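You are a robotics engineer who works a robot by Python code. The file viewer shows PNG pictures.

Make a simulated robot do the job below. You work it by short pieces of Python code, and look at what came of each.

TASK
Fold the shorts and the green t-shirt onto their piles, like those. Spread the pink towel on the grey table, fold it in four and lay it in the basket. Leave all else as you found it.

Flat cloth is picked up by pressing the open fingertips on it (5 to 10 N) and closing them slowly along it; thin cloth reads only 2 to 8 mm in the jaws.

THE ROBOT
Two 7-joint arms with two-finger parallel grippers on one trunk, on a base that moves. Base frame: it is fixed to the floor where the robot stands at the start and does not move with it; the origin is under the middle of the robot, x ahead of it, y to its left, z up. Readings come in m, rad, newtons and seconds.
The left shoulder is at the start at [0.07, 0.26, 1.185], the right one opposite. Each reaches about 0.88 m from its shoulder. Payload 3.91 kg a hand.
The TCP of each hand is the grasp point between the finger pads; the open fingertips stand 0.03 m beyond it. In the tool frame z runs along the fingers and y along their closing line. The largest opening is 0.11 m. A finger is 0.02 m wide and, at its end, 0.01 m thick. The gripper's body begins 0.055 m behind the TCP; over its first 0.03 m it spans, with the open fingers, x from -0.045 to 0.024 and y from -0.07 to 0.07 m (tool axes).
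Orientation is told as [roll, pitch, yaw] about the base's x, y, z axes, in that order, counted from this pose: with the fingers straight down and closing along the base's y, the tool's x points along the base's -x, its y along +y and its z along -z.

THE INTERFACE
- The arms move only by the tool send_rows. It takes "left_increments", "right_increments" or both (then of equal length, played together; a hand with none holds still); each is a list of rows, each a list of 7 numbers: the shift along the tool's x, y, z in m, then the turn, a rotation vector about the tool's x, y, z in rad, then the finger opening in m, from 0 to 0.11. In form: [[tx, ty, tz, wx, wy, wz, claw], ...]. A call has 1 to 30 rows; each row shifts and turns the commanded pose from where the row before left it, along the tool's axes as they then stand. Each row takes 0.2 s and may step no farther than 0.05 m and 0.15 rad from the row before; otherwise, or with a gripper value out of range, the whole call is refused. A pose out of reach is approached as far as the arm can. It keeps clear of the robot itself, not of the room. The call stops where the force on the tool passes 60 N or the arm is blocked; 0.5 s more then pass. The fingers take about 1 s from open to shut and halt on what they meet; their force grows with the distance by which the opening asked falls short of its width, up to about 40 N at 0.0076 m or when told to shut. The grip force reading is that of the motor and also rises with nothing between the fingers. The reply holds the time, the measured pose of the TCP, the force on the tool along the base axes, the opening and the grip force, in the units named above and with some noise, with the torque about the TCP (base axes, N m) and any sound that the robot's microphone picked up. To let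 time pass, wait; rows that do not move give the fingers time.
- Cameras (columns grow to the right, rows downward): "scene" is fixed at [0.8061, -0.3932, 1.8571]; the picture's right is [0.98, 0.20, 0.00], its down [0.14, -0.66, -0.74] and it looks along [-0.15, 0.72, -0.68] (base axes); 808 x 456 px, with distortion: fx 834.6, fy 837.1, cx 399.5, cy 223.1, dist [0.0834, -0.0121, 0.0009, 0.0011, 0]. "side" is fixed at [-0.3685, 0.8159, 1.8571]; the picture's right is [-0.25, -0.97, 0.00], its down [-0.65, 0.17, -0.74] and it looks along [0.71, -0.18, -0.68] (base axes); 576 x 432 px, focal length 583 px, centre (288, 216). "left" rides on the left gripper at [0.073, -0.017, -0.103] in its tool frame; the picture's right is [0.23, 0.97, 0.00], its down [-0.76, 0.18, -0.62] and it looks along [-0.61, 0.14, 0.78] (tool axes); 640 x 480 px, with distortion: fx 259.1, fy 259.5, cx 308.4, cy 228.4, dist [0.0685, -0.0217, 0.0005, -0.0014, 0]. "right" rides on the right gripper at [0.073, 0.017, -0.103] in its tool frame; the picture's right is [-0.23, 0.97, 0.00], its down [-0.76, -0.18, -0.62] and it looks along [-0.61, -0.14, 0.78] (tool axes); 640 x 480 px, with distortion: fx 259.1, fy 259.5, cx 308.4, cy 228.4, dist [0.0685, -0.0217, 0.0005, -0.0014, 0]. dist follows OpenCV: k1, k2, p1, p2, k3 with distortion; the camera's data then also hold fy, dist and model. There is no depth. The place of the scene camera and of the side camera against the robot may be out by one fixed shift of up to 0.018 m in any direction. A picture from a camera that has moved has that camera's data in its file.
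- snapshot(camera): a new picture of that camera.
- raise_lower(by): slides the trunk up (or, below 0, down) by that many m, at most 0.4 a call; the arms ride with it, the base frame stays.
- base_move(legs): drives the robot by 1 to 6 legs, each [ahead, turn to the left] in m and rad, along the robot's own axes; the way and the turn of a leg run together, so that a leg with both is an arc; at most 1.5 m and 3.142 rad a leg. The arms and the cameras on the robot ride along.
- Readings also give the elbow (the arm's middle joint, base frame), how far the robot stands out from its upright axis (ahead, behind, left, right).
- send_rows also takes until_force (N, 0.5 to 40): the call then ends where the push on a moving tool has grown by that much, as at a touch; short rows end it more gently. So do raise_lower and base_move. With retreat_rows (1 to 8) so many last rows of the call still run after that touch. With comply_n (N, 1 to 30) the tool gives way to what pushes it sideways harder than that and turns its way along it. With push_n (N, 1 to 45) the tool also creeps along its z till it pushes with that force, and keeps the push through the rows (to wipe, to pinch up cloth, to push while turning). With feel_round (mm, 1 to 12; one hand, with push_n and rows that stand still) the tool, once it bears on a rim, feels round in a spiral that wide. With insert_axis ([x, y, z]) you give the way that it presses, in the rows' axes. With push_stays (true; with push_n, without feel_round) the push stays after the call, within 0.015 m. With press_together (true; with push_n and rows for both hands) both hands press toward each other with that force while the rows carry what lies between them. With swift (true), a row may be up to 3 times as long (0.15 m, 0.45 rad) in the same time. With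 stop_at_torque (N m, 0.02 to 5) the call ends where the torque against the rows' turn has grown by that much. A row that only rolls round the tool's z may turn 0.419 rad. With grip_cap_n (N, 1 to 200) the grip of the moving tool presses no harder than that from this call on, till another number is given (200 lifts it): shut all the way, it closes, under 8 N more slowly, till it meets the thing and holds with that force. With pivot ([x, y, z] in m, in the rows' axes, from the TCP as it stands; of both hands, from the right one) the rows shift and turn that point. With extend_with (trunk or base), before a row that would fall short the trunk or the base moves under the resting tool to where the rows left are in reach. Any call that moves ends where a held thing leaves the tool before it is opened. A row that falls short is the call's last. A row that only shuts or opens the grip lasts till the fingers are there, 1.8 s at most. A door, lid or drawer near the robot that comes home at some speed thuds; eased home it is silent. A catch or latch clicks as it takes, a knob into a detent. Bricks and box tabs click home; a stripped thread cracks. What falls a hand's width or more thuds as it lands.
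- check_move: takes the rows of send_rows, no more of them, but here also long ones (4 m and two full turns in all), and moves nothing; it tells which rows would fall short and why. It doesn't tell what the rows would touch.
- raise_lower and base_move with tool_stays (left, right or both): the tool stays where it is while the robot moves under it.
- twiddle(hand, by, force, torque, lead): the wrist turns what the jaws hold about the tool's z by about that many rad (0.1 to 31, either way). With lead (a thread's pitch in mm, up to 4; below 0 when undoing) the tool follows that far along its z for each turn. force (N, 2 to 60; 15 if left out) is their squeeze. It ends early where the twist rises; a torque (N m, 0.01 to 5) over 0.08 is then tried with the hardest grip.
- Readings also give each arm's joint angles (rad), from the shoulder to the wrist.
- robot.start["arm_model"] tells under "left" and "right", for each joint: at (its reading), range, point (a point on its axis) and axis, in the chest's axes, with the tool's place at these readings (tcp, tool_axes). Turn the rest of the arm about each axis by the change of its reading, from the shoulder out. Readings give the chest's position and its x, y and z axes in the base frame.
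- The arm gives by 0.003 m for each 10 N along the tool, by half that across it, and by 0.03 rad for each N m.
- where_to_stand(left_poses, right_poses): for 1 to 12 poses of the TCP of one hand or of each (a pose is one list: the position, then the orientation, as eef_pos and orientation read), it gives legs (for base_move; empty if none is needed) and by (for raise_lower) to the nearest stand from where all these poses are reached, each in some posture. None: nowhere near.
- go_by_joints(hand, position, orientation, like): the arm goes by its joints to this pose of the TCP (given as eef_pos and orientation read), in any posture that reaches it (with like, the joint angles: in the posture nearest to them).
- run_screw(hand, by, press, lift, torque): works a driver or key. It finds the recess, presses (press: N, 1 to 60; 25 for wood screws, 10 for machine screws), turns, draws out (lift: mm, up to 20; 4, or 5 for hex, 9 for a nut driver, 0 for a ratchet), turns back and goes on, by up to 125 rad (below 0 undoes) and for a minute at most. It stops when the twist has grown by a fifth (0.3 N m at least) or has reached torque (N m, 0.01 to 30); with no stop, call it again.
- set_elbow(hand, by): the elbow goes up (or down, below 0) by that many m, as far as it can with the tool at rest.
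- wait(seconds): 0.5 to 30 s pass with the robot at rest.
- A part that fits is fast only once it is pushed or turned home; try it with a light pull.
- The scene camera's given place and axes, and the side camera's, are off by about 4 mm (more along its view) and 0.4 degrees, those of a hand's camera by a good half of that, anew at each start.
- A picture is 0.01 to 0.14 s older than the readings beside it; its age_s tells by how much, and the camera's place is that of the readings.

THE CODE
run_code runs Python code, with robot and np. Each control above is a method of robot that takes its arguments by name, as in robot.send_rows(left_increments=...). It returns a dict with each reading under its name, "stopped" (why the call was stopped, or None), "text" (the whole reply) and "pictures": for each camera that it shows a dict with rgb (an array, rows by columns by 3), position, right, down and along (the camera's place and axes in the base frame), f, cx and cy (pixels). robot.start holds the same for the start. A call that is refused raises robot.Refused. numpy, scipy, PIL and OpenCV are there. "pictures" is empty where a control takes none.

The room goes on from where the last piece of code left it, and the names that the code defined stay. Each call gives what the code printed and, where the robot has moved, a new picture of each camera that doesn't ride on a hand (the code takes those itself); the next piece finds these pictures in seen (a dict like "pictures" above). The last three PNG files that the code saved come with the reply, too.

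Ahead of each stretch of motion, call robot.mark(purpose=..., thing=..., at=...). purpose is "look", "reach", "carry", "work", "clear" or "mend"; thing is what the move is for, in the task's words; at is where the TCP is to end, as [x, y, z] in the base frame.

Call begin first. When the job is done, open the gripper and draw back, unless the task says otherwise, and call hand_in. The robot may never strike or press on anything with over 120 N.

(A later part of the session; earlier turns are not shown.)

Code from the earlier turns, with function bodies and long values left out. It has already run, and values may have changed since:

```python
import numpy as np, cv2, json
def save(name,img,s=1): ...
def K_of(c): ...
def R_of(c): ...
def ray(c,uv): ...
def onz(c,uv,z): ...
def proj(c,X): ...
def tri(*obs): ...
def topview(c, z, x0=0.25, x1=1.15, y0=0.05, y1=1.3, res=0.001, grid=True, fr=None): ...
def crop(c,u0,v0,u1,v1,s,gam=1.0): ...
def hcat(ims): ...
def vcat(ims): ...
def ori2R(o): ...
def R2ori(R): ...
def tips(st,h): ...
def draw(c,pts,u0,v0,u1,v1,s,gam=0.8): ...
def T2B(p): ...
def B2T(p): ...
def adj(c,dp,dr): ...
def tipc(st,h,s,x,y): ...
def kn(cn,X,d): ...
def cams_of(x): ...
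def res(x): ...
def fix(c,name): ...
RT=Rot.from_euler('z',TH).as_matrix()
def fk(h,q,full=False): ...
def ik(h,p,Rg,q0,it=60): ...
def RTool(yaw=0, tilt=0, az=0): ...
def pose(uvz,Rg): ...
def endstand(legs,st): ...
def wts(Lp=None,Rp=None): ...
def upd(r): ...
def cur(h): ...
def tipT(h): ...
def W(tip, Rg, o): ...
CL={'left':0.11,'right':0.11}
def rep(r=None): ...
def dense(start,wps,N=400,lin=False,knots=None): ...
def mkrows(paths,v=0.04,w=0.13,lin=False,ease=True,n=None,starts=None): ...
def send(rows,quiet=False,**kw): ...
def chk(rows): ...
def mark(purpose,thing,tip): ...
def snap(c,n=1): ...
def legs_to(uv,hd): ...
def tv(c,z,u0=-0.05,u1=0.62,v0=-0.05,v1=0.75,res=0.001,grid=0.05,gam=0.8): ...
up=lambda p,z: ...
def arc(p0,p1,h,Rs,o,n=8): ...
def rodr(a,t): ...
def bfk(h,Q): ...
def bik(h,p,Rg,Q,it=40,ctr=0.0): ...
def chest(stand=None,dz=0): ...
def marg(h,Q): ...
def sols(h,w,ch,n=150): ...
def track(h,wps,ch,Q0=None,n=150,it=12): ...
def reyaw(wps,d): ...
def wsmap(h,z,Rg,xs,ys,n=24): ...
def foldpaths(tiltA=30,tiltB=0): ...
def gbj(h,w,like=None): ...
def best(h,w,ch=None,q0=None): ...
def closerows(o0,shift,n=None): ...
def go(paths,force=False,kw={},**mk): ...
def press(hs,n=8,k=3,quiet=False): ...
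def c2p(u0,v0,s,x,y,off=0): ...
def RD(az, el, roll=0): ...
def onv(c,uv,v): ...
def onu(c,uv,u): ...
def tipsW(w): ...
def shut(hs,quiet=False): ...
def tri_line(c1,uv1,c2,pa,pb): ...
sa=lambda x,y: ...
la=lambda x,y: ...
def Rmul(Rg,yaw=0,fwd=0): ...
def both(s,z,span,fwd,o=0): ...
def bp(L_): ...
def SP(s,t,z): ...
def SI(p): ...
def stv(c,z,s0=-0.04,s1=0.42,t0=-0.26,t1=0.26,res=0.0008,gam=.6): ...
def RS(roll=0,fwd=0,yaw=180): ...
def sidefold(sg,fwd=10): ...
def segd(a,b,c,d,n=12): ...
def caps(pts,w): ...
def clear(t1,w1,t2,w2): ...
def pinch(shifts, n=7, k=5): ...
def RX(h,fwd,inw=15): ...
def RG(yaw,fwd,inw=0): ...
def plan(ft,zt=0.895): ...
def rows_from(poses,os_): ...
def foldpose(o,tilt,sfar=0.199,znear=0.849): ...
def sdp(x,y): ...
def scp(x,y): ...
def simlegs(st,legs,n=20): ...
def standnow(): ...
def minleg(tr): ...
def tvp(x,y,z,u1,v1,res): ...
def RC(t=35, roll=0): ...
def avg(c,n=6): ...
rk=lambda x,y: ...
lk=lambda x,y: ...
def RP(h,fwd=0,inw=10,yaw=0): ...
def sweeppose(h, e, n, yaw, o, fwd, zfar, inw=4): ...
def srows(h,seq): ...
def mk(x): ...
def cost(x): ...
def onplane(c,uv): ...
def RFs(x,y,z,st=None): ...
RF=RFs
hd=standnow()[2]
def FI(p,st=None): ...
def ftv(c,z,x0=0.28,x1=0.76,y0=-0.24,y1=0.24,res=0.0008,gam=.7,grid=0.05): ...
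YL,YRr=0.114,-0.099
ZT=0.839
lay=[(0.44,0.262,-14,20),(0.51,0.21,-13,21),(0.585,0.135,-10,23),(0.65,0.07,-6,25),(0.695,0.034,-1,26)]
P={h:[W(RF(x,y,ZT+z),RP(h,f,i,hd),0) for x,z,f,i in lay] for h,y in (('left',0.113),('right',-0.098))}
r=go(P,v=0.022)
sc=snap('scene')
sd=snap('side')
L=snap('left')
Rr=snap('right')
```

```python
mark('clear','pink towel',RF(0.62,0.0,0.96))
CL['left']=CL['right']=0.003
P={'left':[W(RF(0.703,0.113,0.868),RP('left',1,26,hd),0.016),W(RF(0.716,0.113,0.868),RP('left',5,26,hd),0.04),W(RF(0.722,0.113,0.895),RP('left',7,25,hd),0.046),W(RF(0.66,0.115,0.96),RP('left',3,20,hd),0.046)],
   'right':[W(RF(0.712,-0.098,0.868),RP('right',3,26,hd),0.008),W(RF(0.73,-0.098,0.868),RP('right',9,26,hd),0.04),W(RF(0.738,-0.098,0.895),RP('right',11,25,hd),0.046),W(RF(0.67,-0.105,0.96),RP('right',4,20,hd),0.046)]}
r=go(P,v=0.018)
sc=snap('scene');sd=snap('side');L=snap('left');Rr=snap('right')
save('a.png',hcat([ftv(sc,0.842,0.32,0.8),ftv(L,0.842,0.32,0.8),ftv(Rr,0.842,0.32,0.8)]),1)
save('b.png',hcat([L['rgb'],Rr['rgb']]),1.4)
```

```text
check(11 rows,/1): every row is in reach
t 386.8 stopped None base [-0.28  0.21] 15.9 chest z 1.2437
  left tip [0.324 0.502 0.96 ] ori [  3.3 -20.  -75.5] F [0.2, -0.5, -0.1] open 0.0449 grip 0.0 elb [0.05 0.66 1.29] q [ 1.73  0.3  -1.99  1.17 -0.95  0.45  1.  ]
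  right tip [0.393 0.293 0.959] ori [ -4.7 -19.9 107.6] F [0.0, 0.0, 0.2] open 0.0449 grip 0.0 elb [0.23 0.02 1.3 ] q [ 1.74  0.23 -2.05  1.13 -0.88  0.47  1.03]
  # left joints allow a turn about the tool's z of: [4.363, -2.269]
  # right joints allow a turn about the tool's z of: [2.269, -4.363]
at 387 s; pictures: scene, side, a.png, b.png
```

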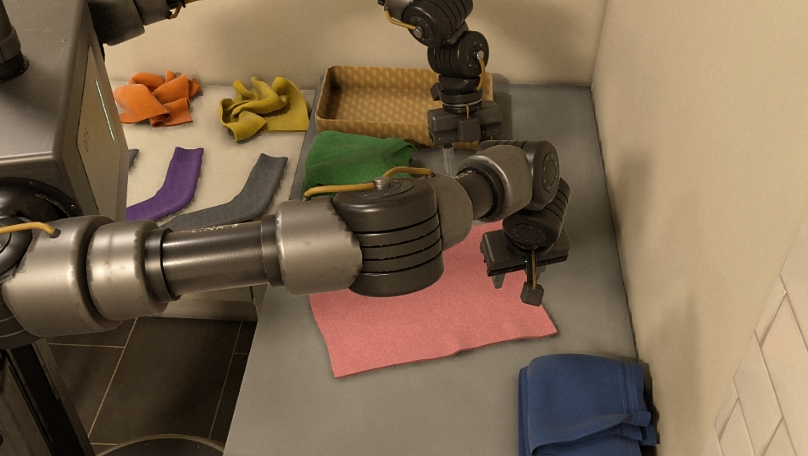

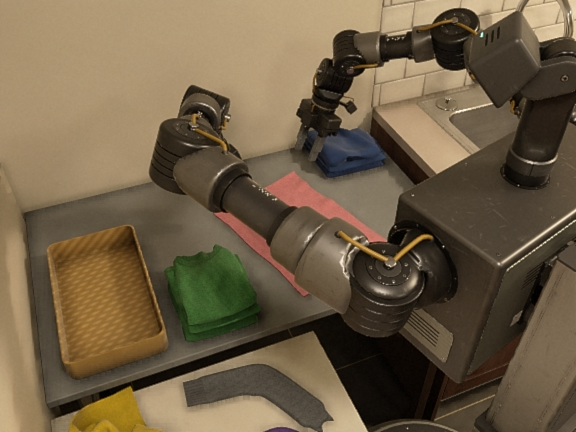

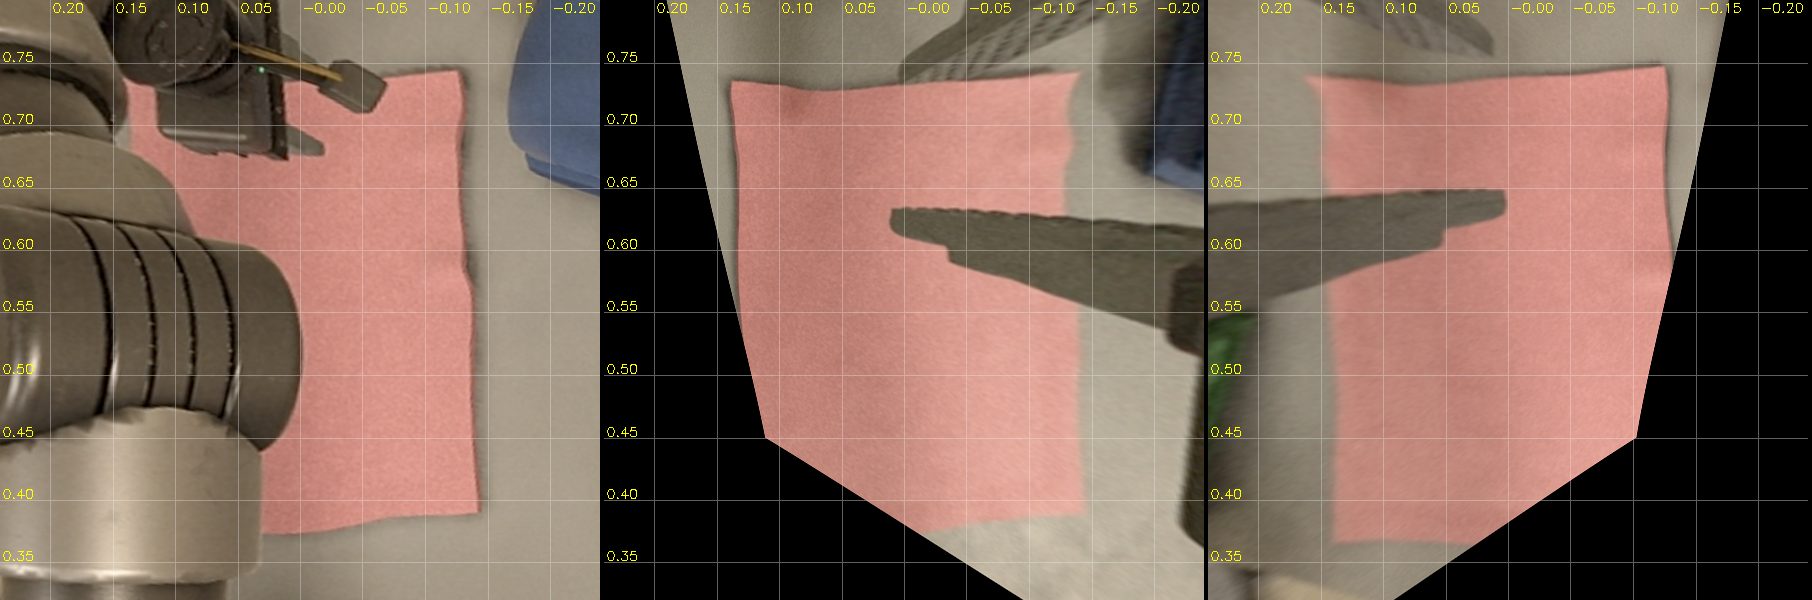

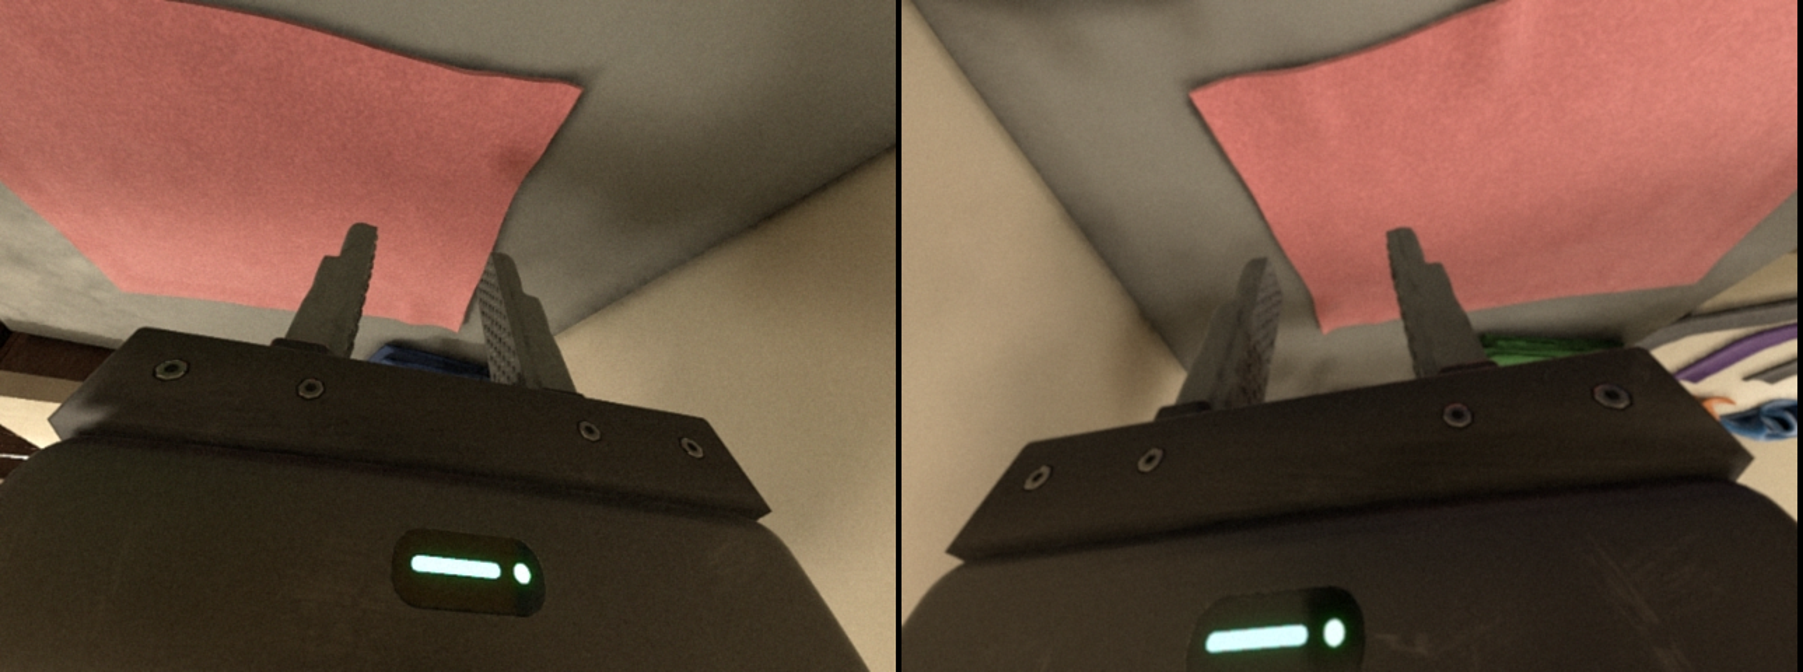

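```python
LS,RS_=L,Rr
def pxF(c,p,z=0.843): return FI(B2T(onz(c,p,z)))
FLc=pxF(L,(582/1.4,90/1.4));FRc=pxF(Rr,((1190-902)/1.4,94/1.4));print(FLc,FRc)
mark('reach','pink towel',RF(0.40,0.0,0.843))
P={'left':[W(RF(0.50,0.113,0.955),RP('left',2,14,hd),0.044),W(RF(0.395,0.112,0.885),RP('left',2,7,hd+3),0.044)],
   'right':[W(RF(0.515,-0.118,0.955),RP('right',2,14,hd),0.044),W(RF(0.412,-0.125,0.885),RP('right',2,7,hd+3),0.044)]}
r=go(P,v=0.035)
L=snap('left');Rr=snap('right')
save('a.png',hcat([ftv(L,0.843,0.33,0.55,-0.02,0.2,0.0003,grid=0.02),ftv(Rr,0.843,0.33,0.55,-0.2,0.02,0.0003,grid=0.02)]),1)
```

```text
[0.735 0.138 0.843] [ 0.746 -0.125  0.843]
check(10 rows,/1): every row is in reach
t 389.3 stopped None base [-0.28  0.21] 15.9 chest z 1.2447
  left tip [0.069 0.425 0.885] ori [  2.2  -6.8 -71.4] F [0.2, -0.4, 0.2] open 0.0449 grip 0.1 elb [0.04 0.67 1.26] q [ 1.66  0.34 -1.98  2.22 -1.12 -0.23  1.87]
  right tip [0.15  0.202 0.886] ori [ -1.7  -7.3 109.1] F [0.2, -0.4, 0.1] open 0.0449 grip 0.0 elb [ 0.24 -0.03  1.28] q [ 1.7   0.37 -2.04  2.15 -1.03 -0.16  1.66]
  # left joints allow a turn about the tool's z of: [4.887, -1.047]
  # right joints allow a turn about the tool's z of: [1.222, -4.712]
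at 389 s; pictures: scene, side, a.png
```

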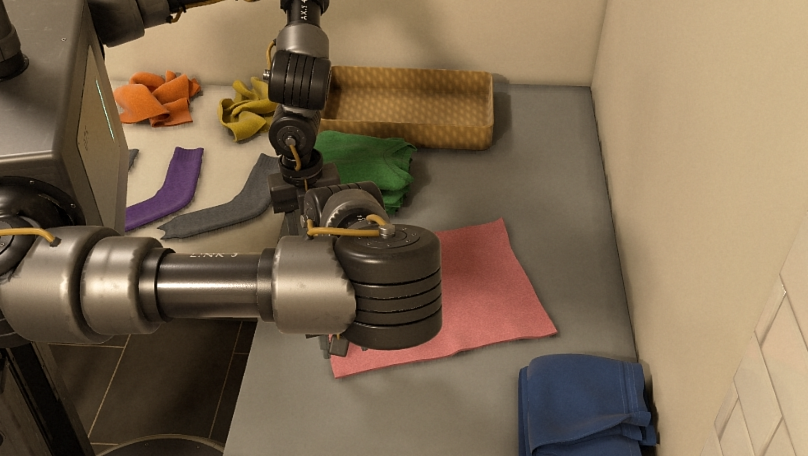

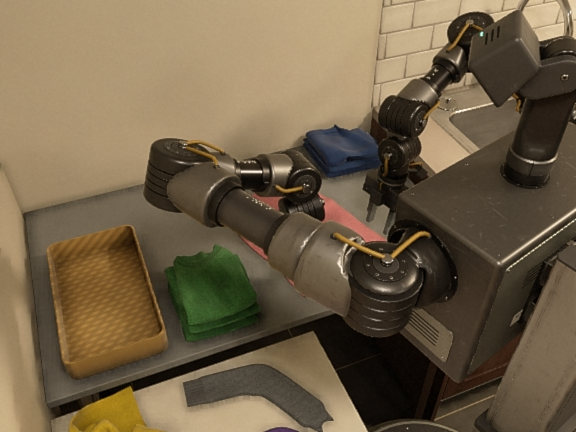

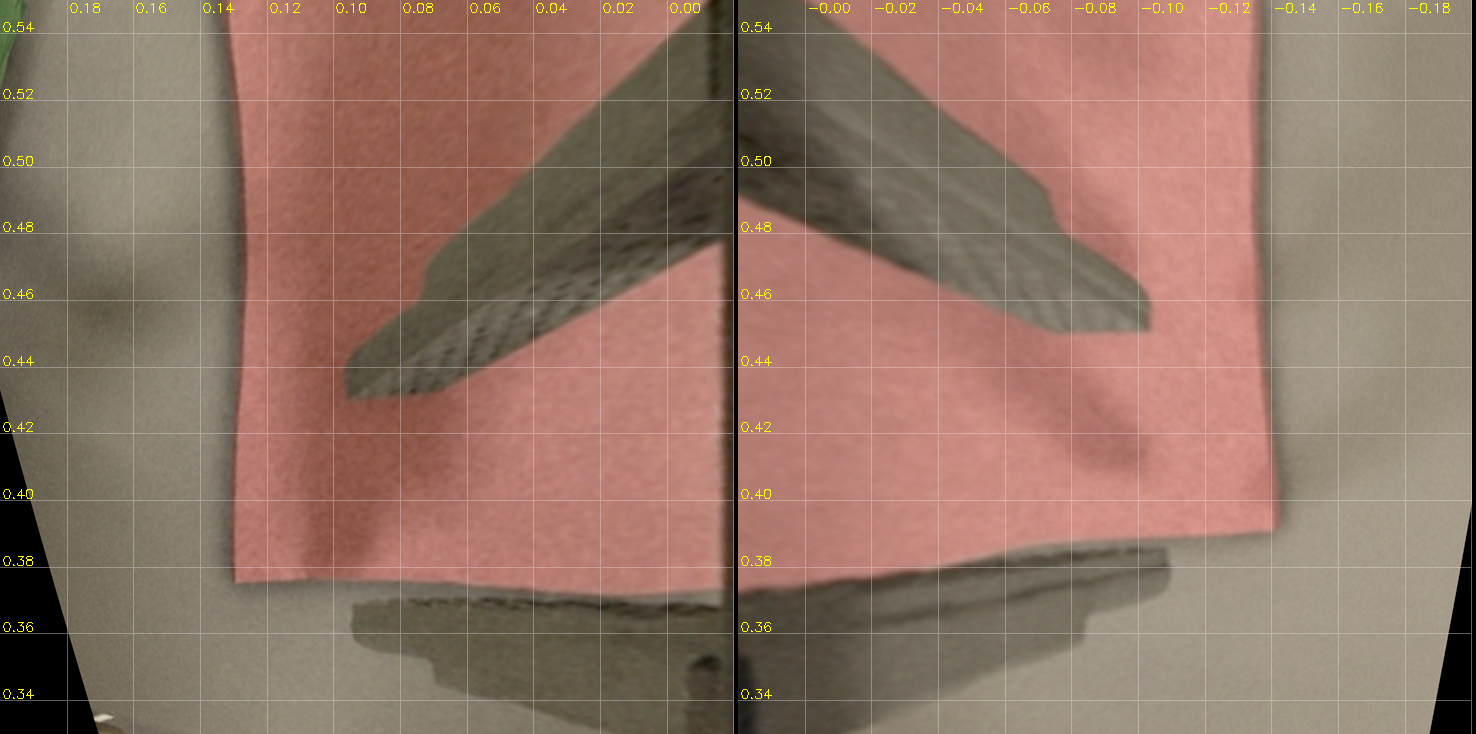

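```python
def dirv(a): return np.array([np.cos(np.radians(a)),np.sin(np.radians(a)),0])
G={'left':(RF(0.3725,0.112,0),dirv(hd),hd,0.842),'right':(RF(0.3865,-0.124,0),dirv(hd+3),hd+3,0.842)}
o0=0.044
P={h:[sweeppose(h,*G[h][:3],o0,2.5,0.862)+(o0,),sweeppose(h,*G[h][:3],o0,2.7,0.847)+(o0,)] for h in G}
r=go(P,v=0.018)
T0={h:(np.array(r[h+'_ft_torque']),np.array(r[h+'_ft_force'])) for h in P}
r=send({h:[[0,0,0.002,0,0,0,o0]]*2+[[0,0,0,0,0,0,o0]]*3 for h in P},push_n=7)
def lever(r,h,n):
    t=RT.T@(np.array(r[h+'_ft_torque'])-T0[h][0]);f=RT.T@(np.array(r[h+'_ft_force'])-T0[h][1]);m=np.cross([0,0,1],n)
    return round(float((-0.03*(f@n)-t@m)/f[2]),4),round(float(f[2]),1)
for h in P: print(h,FI(tipT(h)),lever(r,h,G[h][1]))
L=snap('left');Rr=snap('right')
save('a.png',hcat([crop(L,180,80,480,290,3,0.8),crop(Rr,160,80,460,290,3,0.8)]),1)
```

```text
check(4 rows,/1): every row is in reach
t 390.6 stopped None base [-0.28  0.21] 15.9 chest z 1.2447
  left tip [0.069 0.426 0.845] ori [  2.4  -4.  -74.2] F [0.0, -0.5, 0.4] open 0.0449 grip 0.1 elb [0.05 0.66 1.23] q [ 1.57  0.3  -2.02  2.14 -1.12 -0.29  1.78]
  right tip [0.147 0.203 0.846] ori [ -2.7  -3.8 109.2] F [0.1, -0.2, -0.2] open 0.0449 grip 0.0 elb [ 0.24 -0.    1.25] q [ 1.62  0.29 -2.08  2.09 -1.05 -0.25  1.67]
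  # left joints allow a turn about the tool's z of: [4.887, -1.222]
  # right joints allow a turn about the tool's z of: [1.396, -4.712]
t 391.8 stopped None base [-0.28  0.21] 15.9 chest z 1.2446
  left tip [0.069 0.426 0.842] ori [  2.8  -4.  -74.2] F [0.9, 0.0, 6.4] open 0.0449 grip 0.3 elb [0.05 0.66 1.23] q [ 1.57  0.3  -2.02  2.13 -1.12 -0.3   1.78]
  right tip [0.147 0.204 0.842] ori [ -2.9  -3.7 109.2] F [0.1, -1.1, 8.6] open 0.0449 grip 0.1 elb [ 0.24 -0.    1.24] q [ 1.61  0.29 -2.08  2.08 -1.05 -0.26  1.66]
  # left joints allow a turn about the tool's z of: [4.712, -1.222]
  # right joints allow a turn about the tool's z of: [1.396, -4.712]
left [0.395 0.112 0.842] (0.0206, 6.0)
right [ 0.409 -0.123  0.842] (0.0029, 8.8)
at 392 s; pictures: scene, side, a.png
```

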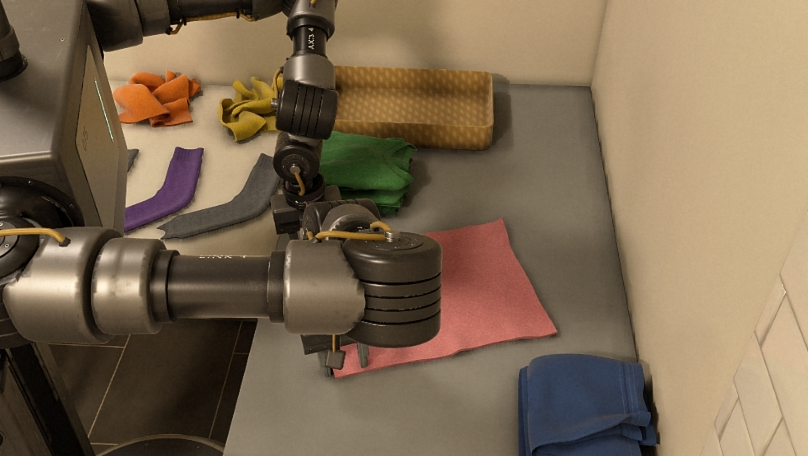

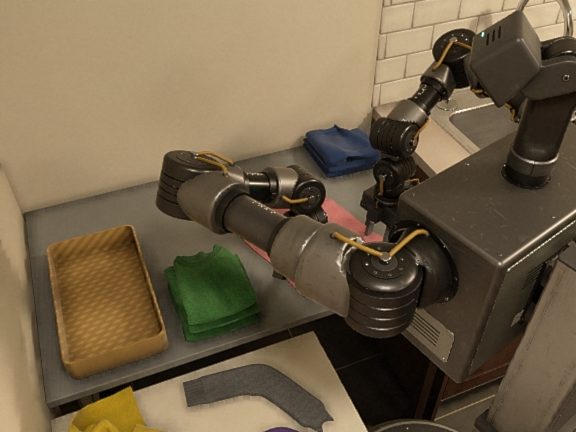

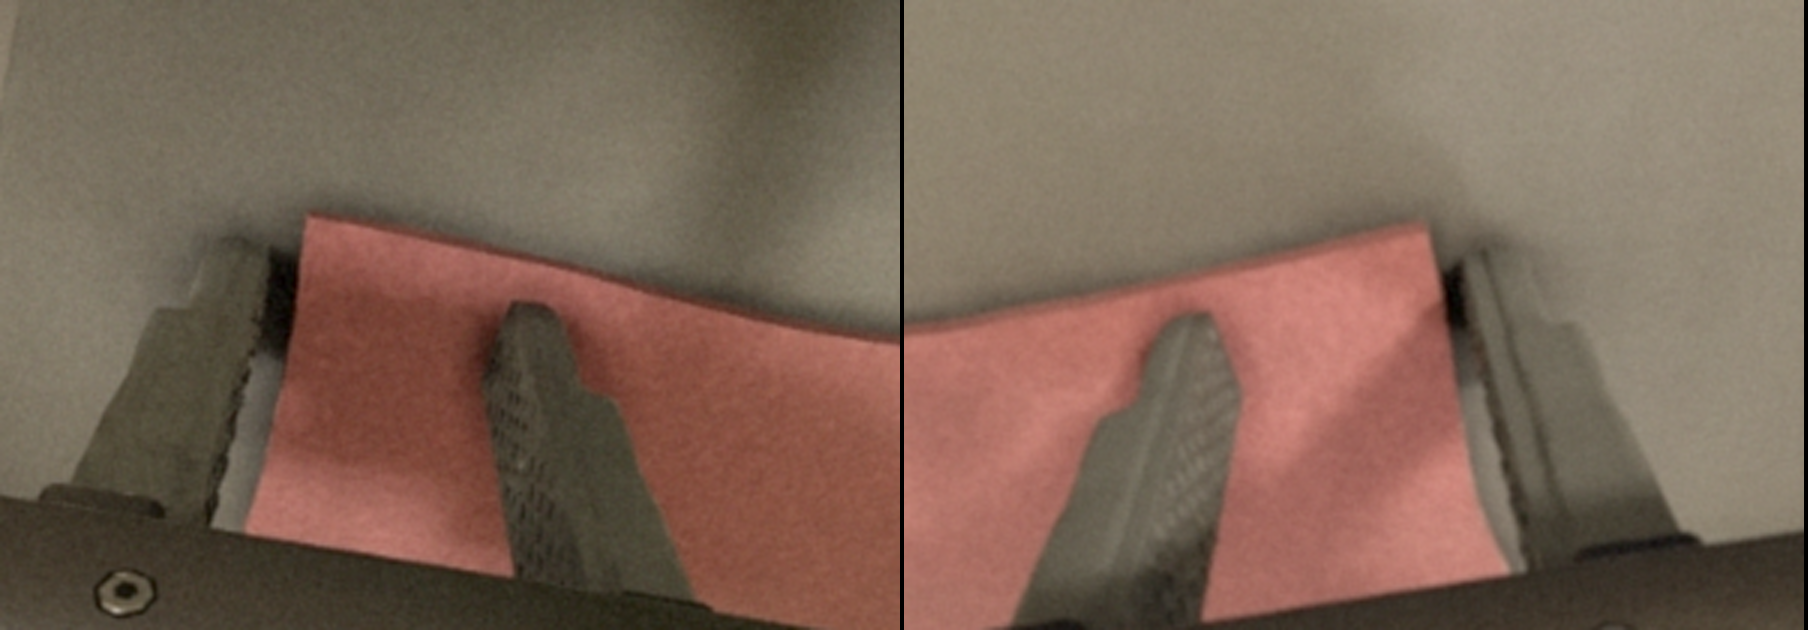

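```python
seq=[(o0,2.8),(0.037,2.9),(0.030,3.4),(0.023,4.1),(0.016,5.1),(0.010,6),(0.005,6)]
rows={h:srows(h,seq) for h in G}
for h in rows: rows[h][-1][6]=0.0;rows[h]+=[[0,0,0,0,0,0,0.0]]*3
r=send(rows,push_n=7)
L=snap('left');Rr=snap('right');sc=snap('scene',2)
save('a.png',hcat([crop(L,180,80,480,290,3,0.8),crop(Rr,160,80,460,290,3,0.8)]),1)
save('b.png',ftv(sc,0.843,0.32,0.8,res=0.0006))
for h in G: print(FI(tipT(h)))
```

```text
t 394.0 stopped None base [-0.28  0.21] 15.9 chest z 1.2447
  left tip [0.052 0.421 0.843] ori [  6.   -4.  -74.6] F [2.4, 0.2, 8.6] open 0.0047 grip 40.0 elb [0.06 0.65 1.23] q [ 1.56  0.26 -2.04  2.23 -1.16 -0.41  1.9 ]
  right tip [0.13  0.198 0.843] ori [ -6.3  -3.9 109.5] F [1.7, 1.5, 8.2] open 0.0043 grip 39.6 elb [0.24 0.   1.24] q [ 1.6   0.27 -2.09  2.19 -1.08 -0.38  1.77]
  # left joints allow a turn about the tool's z of: [4.887, -1.047]
  # right joints allow a turn about the tool's z of: [1.222, -4.712]
[0.377 0.112 0.843]
[ 0.391 -0.124  0.843]
at 394 s; pictures: scene, side, a.png, b.png
```

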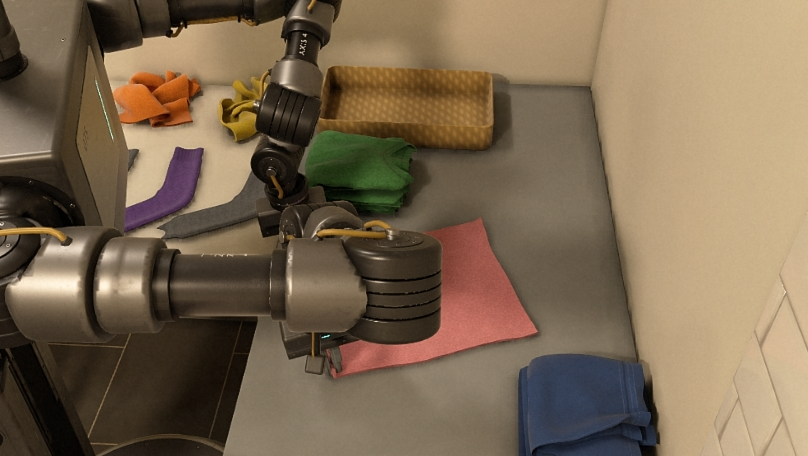

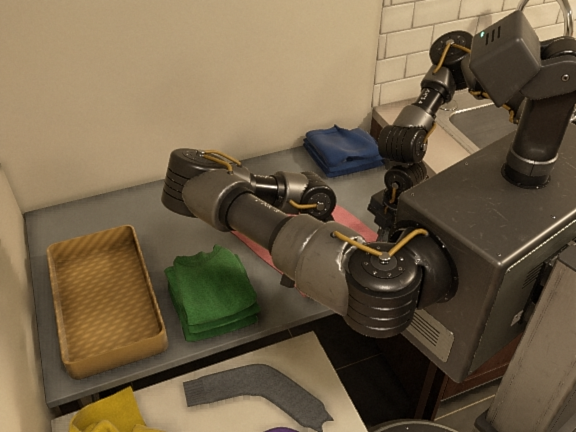

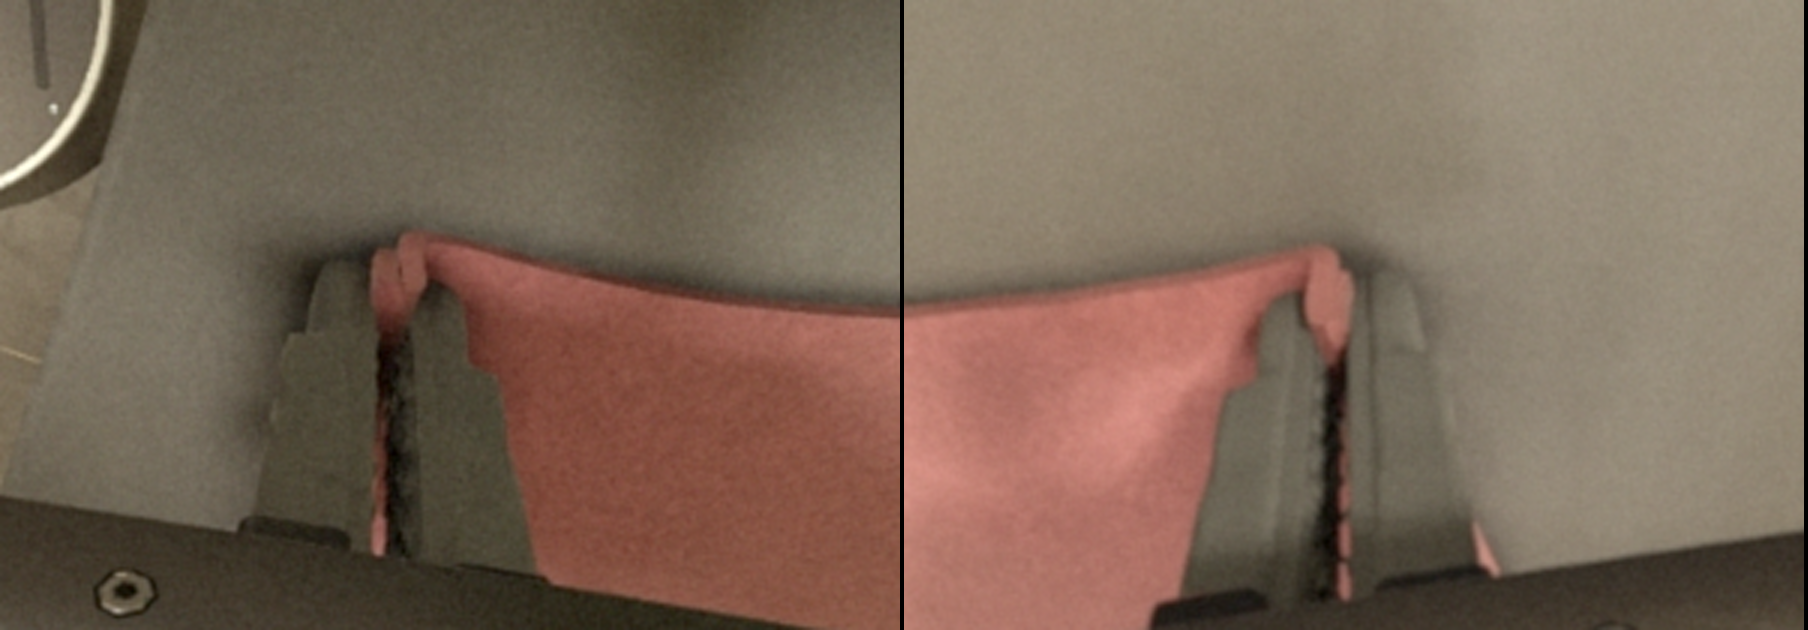

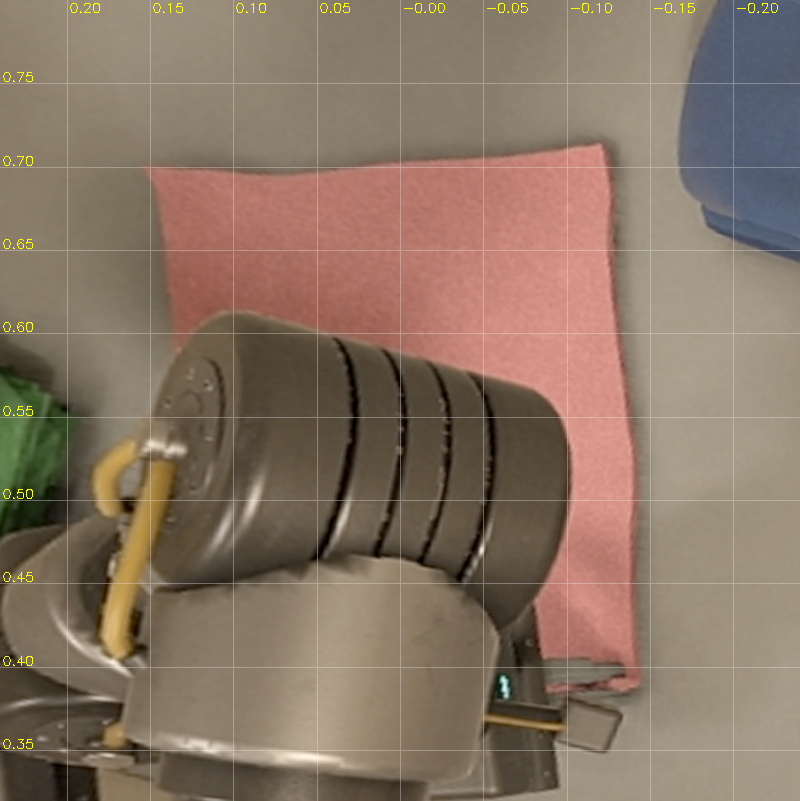

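```python
mark('work','pink towel',RF(0.665,0.01,0.872))
A0={'left':np.array([0.377,0.112]),'right':np.array([0.391,-0.124])};A1={'left':np.array([0.660,0.125]),'right':np.array([0.673,-0.104])}
prof=[(0.02,0.03,5,5),(0.12,0.078,2,8),(0.30,0.118,-3,12),(0.52,0.13,-8,16),(0.74,0.108,-10,20),(0.88,0.075,-10,22)]
P={h:[W(RF(*(A0[h]+f*(A1[h]-A0[h])),ZT+z),RP(h,fw,i,hd+3),0) for f,z,fw,i in prof] for h in A0}
r=go(P,v=0.024)
L=snap('left');Rr=snap('right');sc=snap('scene')
save('a.png',hcat([ftv(sc,0.843,0.45,0.8),ftv(L,0.843,0.45,0.8),ftv(Rr,0.843,0.45,0.8)]),1)
save('b.png',hcat([L['rgb'],Rr['rgb']]),1.4)
```

```text
check(16 rows,/1): every row is in reach
t 397.9 stopped None base [-0.28  0.21] 15.9 chest z 1.244
  left tip [0.287 0.499 0.91 ] ori [-10.5 -21.6 -67.1] F [0.3, -1.1, 0.1] open 0.0043 grip 40.2 elb [0.06 0.65 1.25] q [ 1.62  0.28 -1.99  1.06 -1.01  0.61  0.99]
  right tip [0.364 0.282 0.91 ] ori [ 11.1 -21.5 104.5] F [-0.1, 0.2, 0.1] open 0.0043 grip 40.0 elb [0.23 0.06 1.25] q [ 1.63  0.1  -2.16  0.83 -0.97  0.82  0.89]
  # left joints allow a turn about the tool's z of: [4.363, -2.269]
  # right joints allow a turn about the tool's z of: [2.618, -4.363]
at 398 s; pictures: scene, side, a.png, b.png
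```

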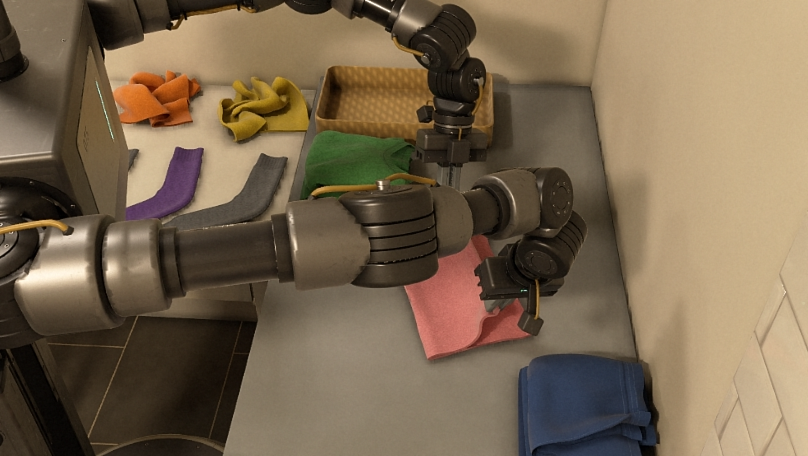

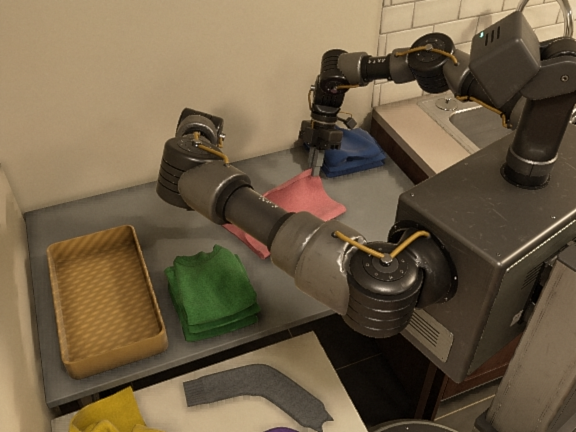

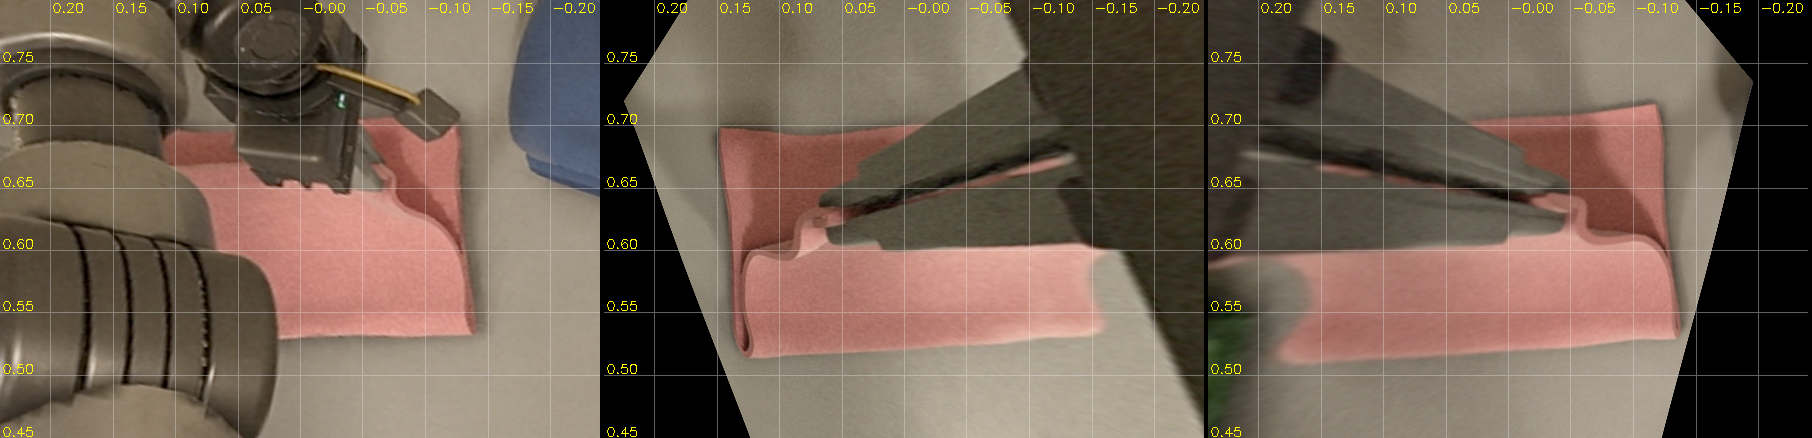

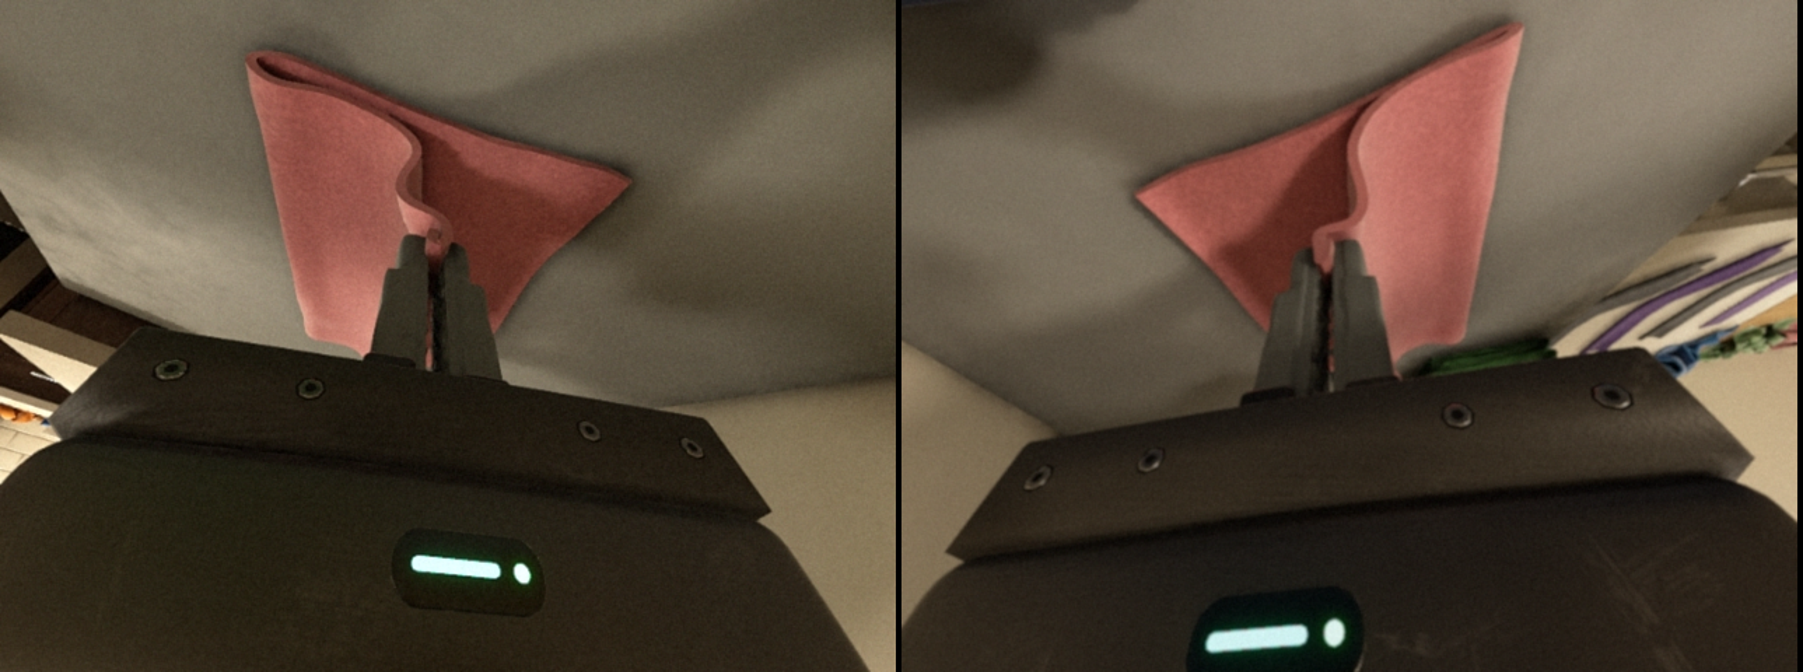

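```python
A1={'left':np.array([0.655,0.128]),'right':np.array([0.674,-0.102])}
P={h:[W(RF(*(A1[h]-[0.012,0]),ZT+0.05),RP(h,-10,23,hd+4),0),W(RF(*A1[h],ZT+0.03),RP(h,-9,25,hd+4),0)] for h in A0}
r=go(P,v=0.015)
L=snap('left',2);Rr=snap('right',2);sc=snap('scene')
save('a.png',hcat([ftv(L,0.845,0.48,0.75,0.0,0.2,0.0003,grid=0.02),ftv(Rr,0.845,0.48,0.75,-0.2,0.0,0.0003,grid=0.02)]),1)
save('b.png',hcat([L['rgb'],Rr['rgb']]),1.4)
```

```text
check(5 rows,/1): every row is in reach
t 399.3 stopped None base [-0.28  0.21] 15.9 chest z 1.244
  left tip [0.315 0.512 0.869] ori [-10.5 -24.4 -66. ] F [0.5, -1.4, 0.1] open 0.0043 grip 39.8 elb [0.07 0.62 1.21] q [ 1.53  0.19 -2.08  0.77 -0.93  0.75  0.89]
  right tip [0.396 0.296 0.869] ori [  9.6 -24.5 105.8] F [-0.2, 0.7, -0.2] open 0.0043 grip 40.0 elb [0.21 0.11 1.19] q [ 1.49 -0.05 -2.42  0.41 -0.74  1.13  0.92]
  # left joints allow a turn about the tool's z of: [4.363, -2.618]
  # right joints allow a turn about the tool's z of: [2.094, -4.189]
at 399 s; pictures: scene, side, a.png, b.png
```

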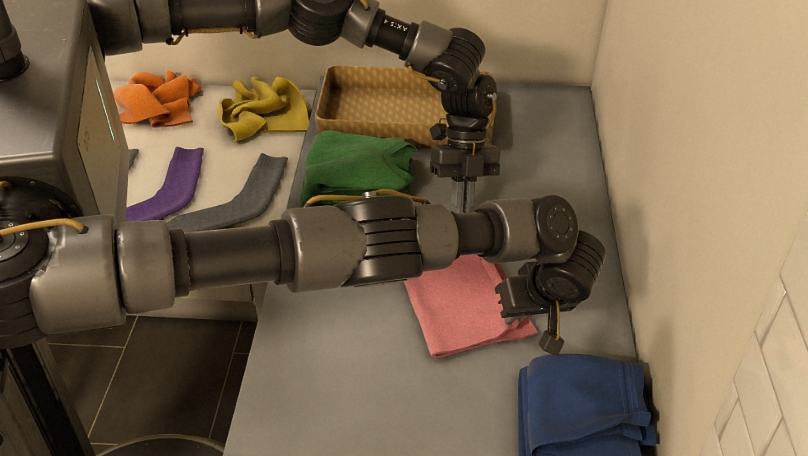

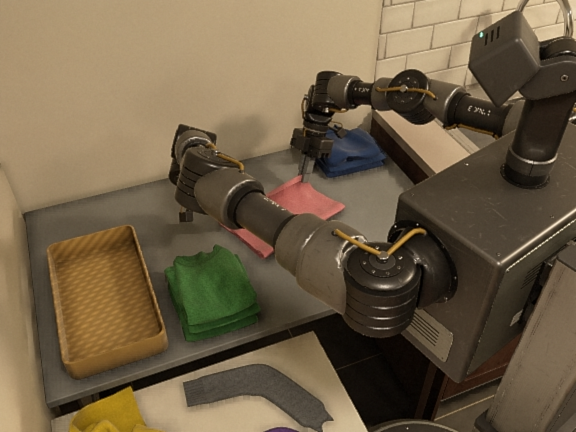

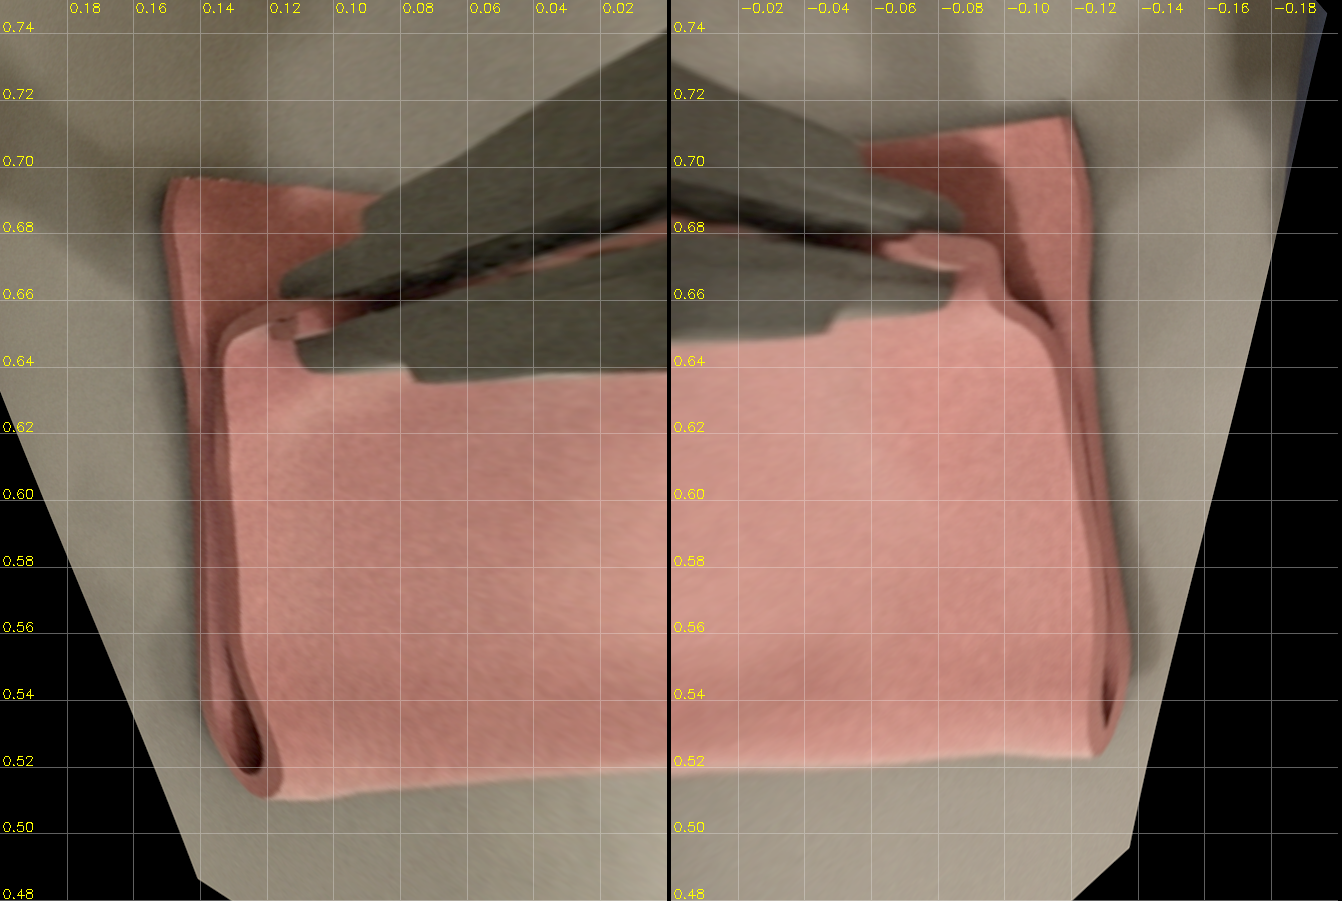

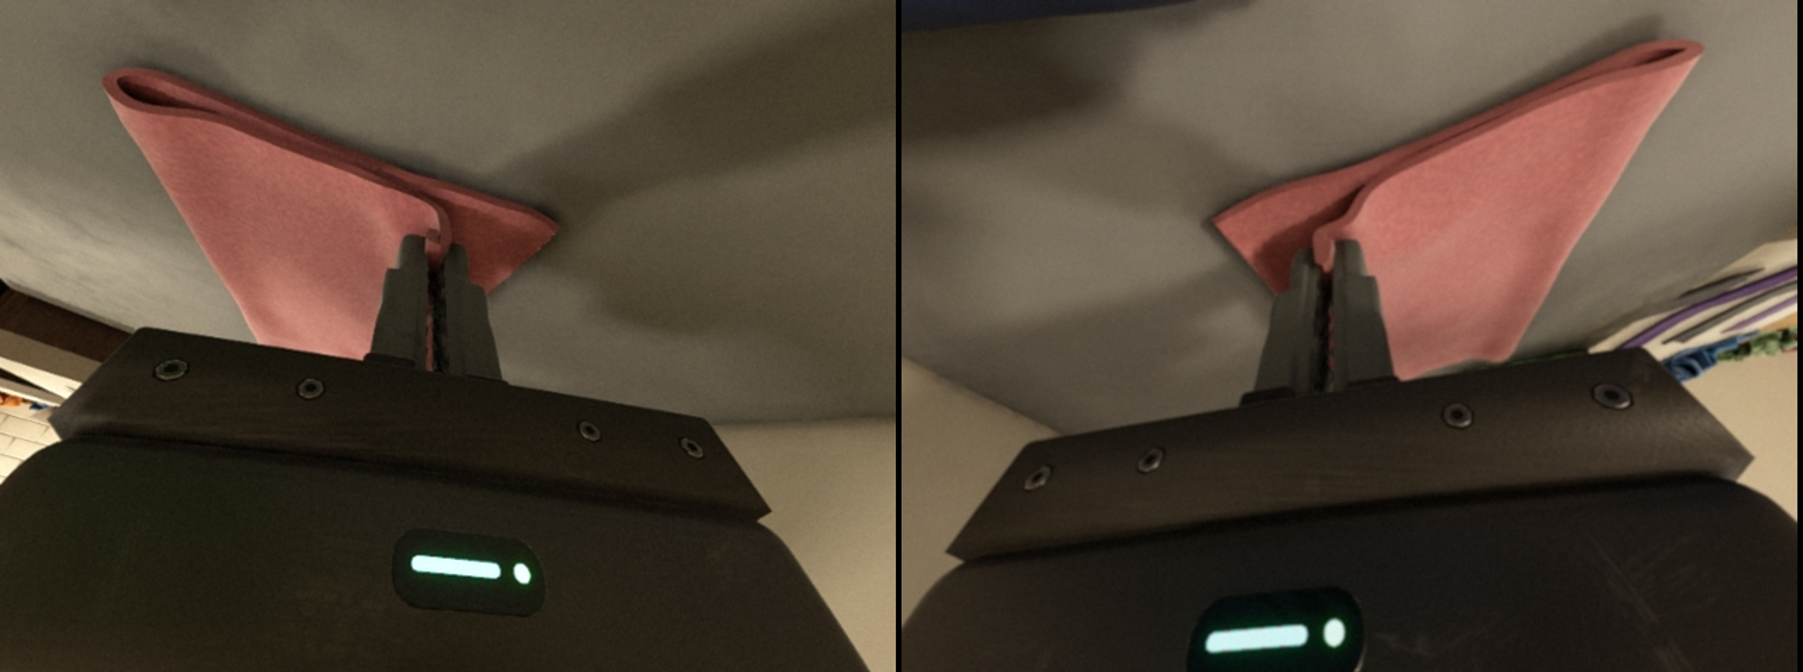

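```python
mark('clear','pink towel',RF(0.64,0.0,0.96))
CL['left']=CL['right']=0.003
P={h:[W(RF(*(A1[h]+[0.006,0]),0.869),RP(h,-6,25,hd+4),0.016),W(RF(*(A1[h]+[0.019,0]),0.871),RP(h,-1,25,hd+4),0.042),W(RF(*(A1[h]+[0.024,0]),0.897),RP(h,2,24,hd+4),0.046),W(RF(*(A1[h]+[-0.02,0]),0.96),RP(h,2,20,hd+4),0.046)] for h in A1}
r=go(P,v=0.018)
L=snap('left',2);Rr=snap('right',2);sc=snap('scene')
save('a.png',hcat([ftv(sc,0.846,0.48,0.76,-0.18,0.18,0.0006),ftv(L,0.846,0.48,0.76,-0.18,0.18,0.0006),ftv(Rr,0.846,0.48,0.76,-0.18,0.18,0.0006)]),1)
save('b.png',hcat([L['rgb'],Rr['rgb']]),1.4)
```

```text
check(9 rows,/1): every row is in reach
t 401.6 stopped None base [-0.28  0.21] 15.9 chest z 1.2439
  left tip [0.295 0.507 0.96 ] ori [  2.1 -20.4 -70.6] F [-0.1, -0.5, 0.0] open 0.0456 grip 0.1 elb [0.03 0.69 1.29] q [ 1.72  0.4  -1.92  1.34 -0.98  0.34  1.11]
  right tip [0.378 0.29  0.96 ] ori [ -2.  -20.2 110.5] F [0.5, -0.3, -0.1] open 0.0449 grip 0.0 elb [0.23 0.02 1.29] q [ 1.72  0.23 -1.98  1.1  -0.98  0.5   0.93]
  # left joints allow a turn about the tool's z of: [4.363, -2.094]
  # right joints allow a turn about the tool's z of: [2.443, -4.363]
at 402 s; pictures: scene, side, a.png, b.png
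```

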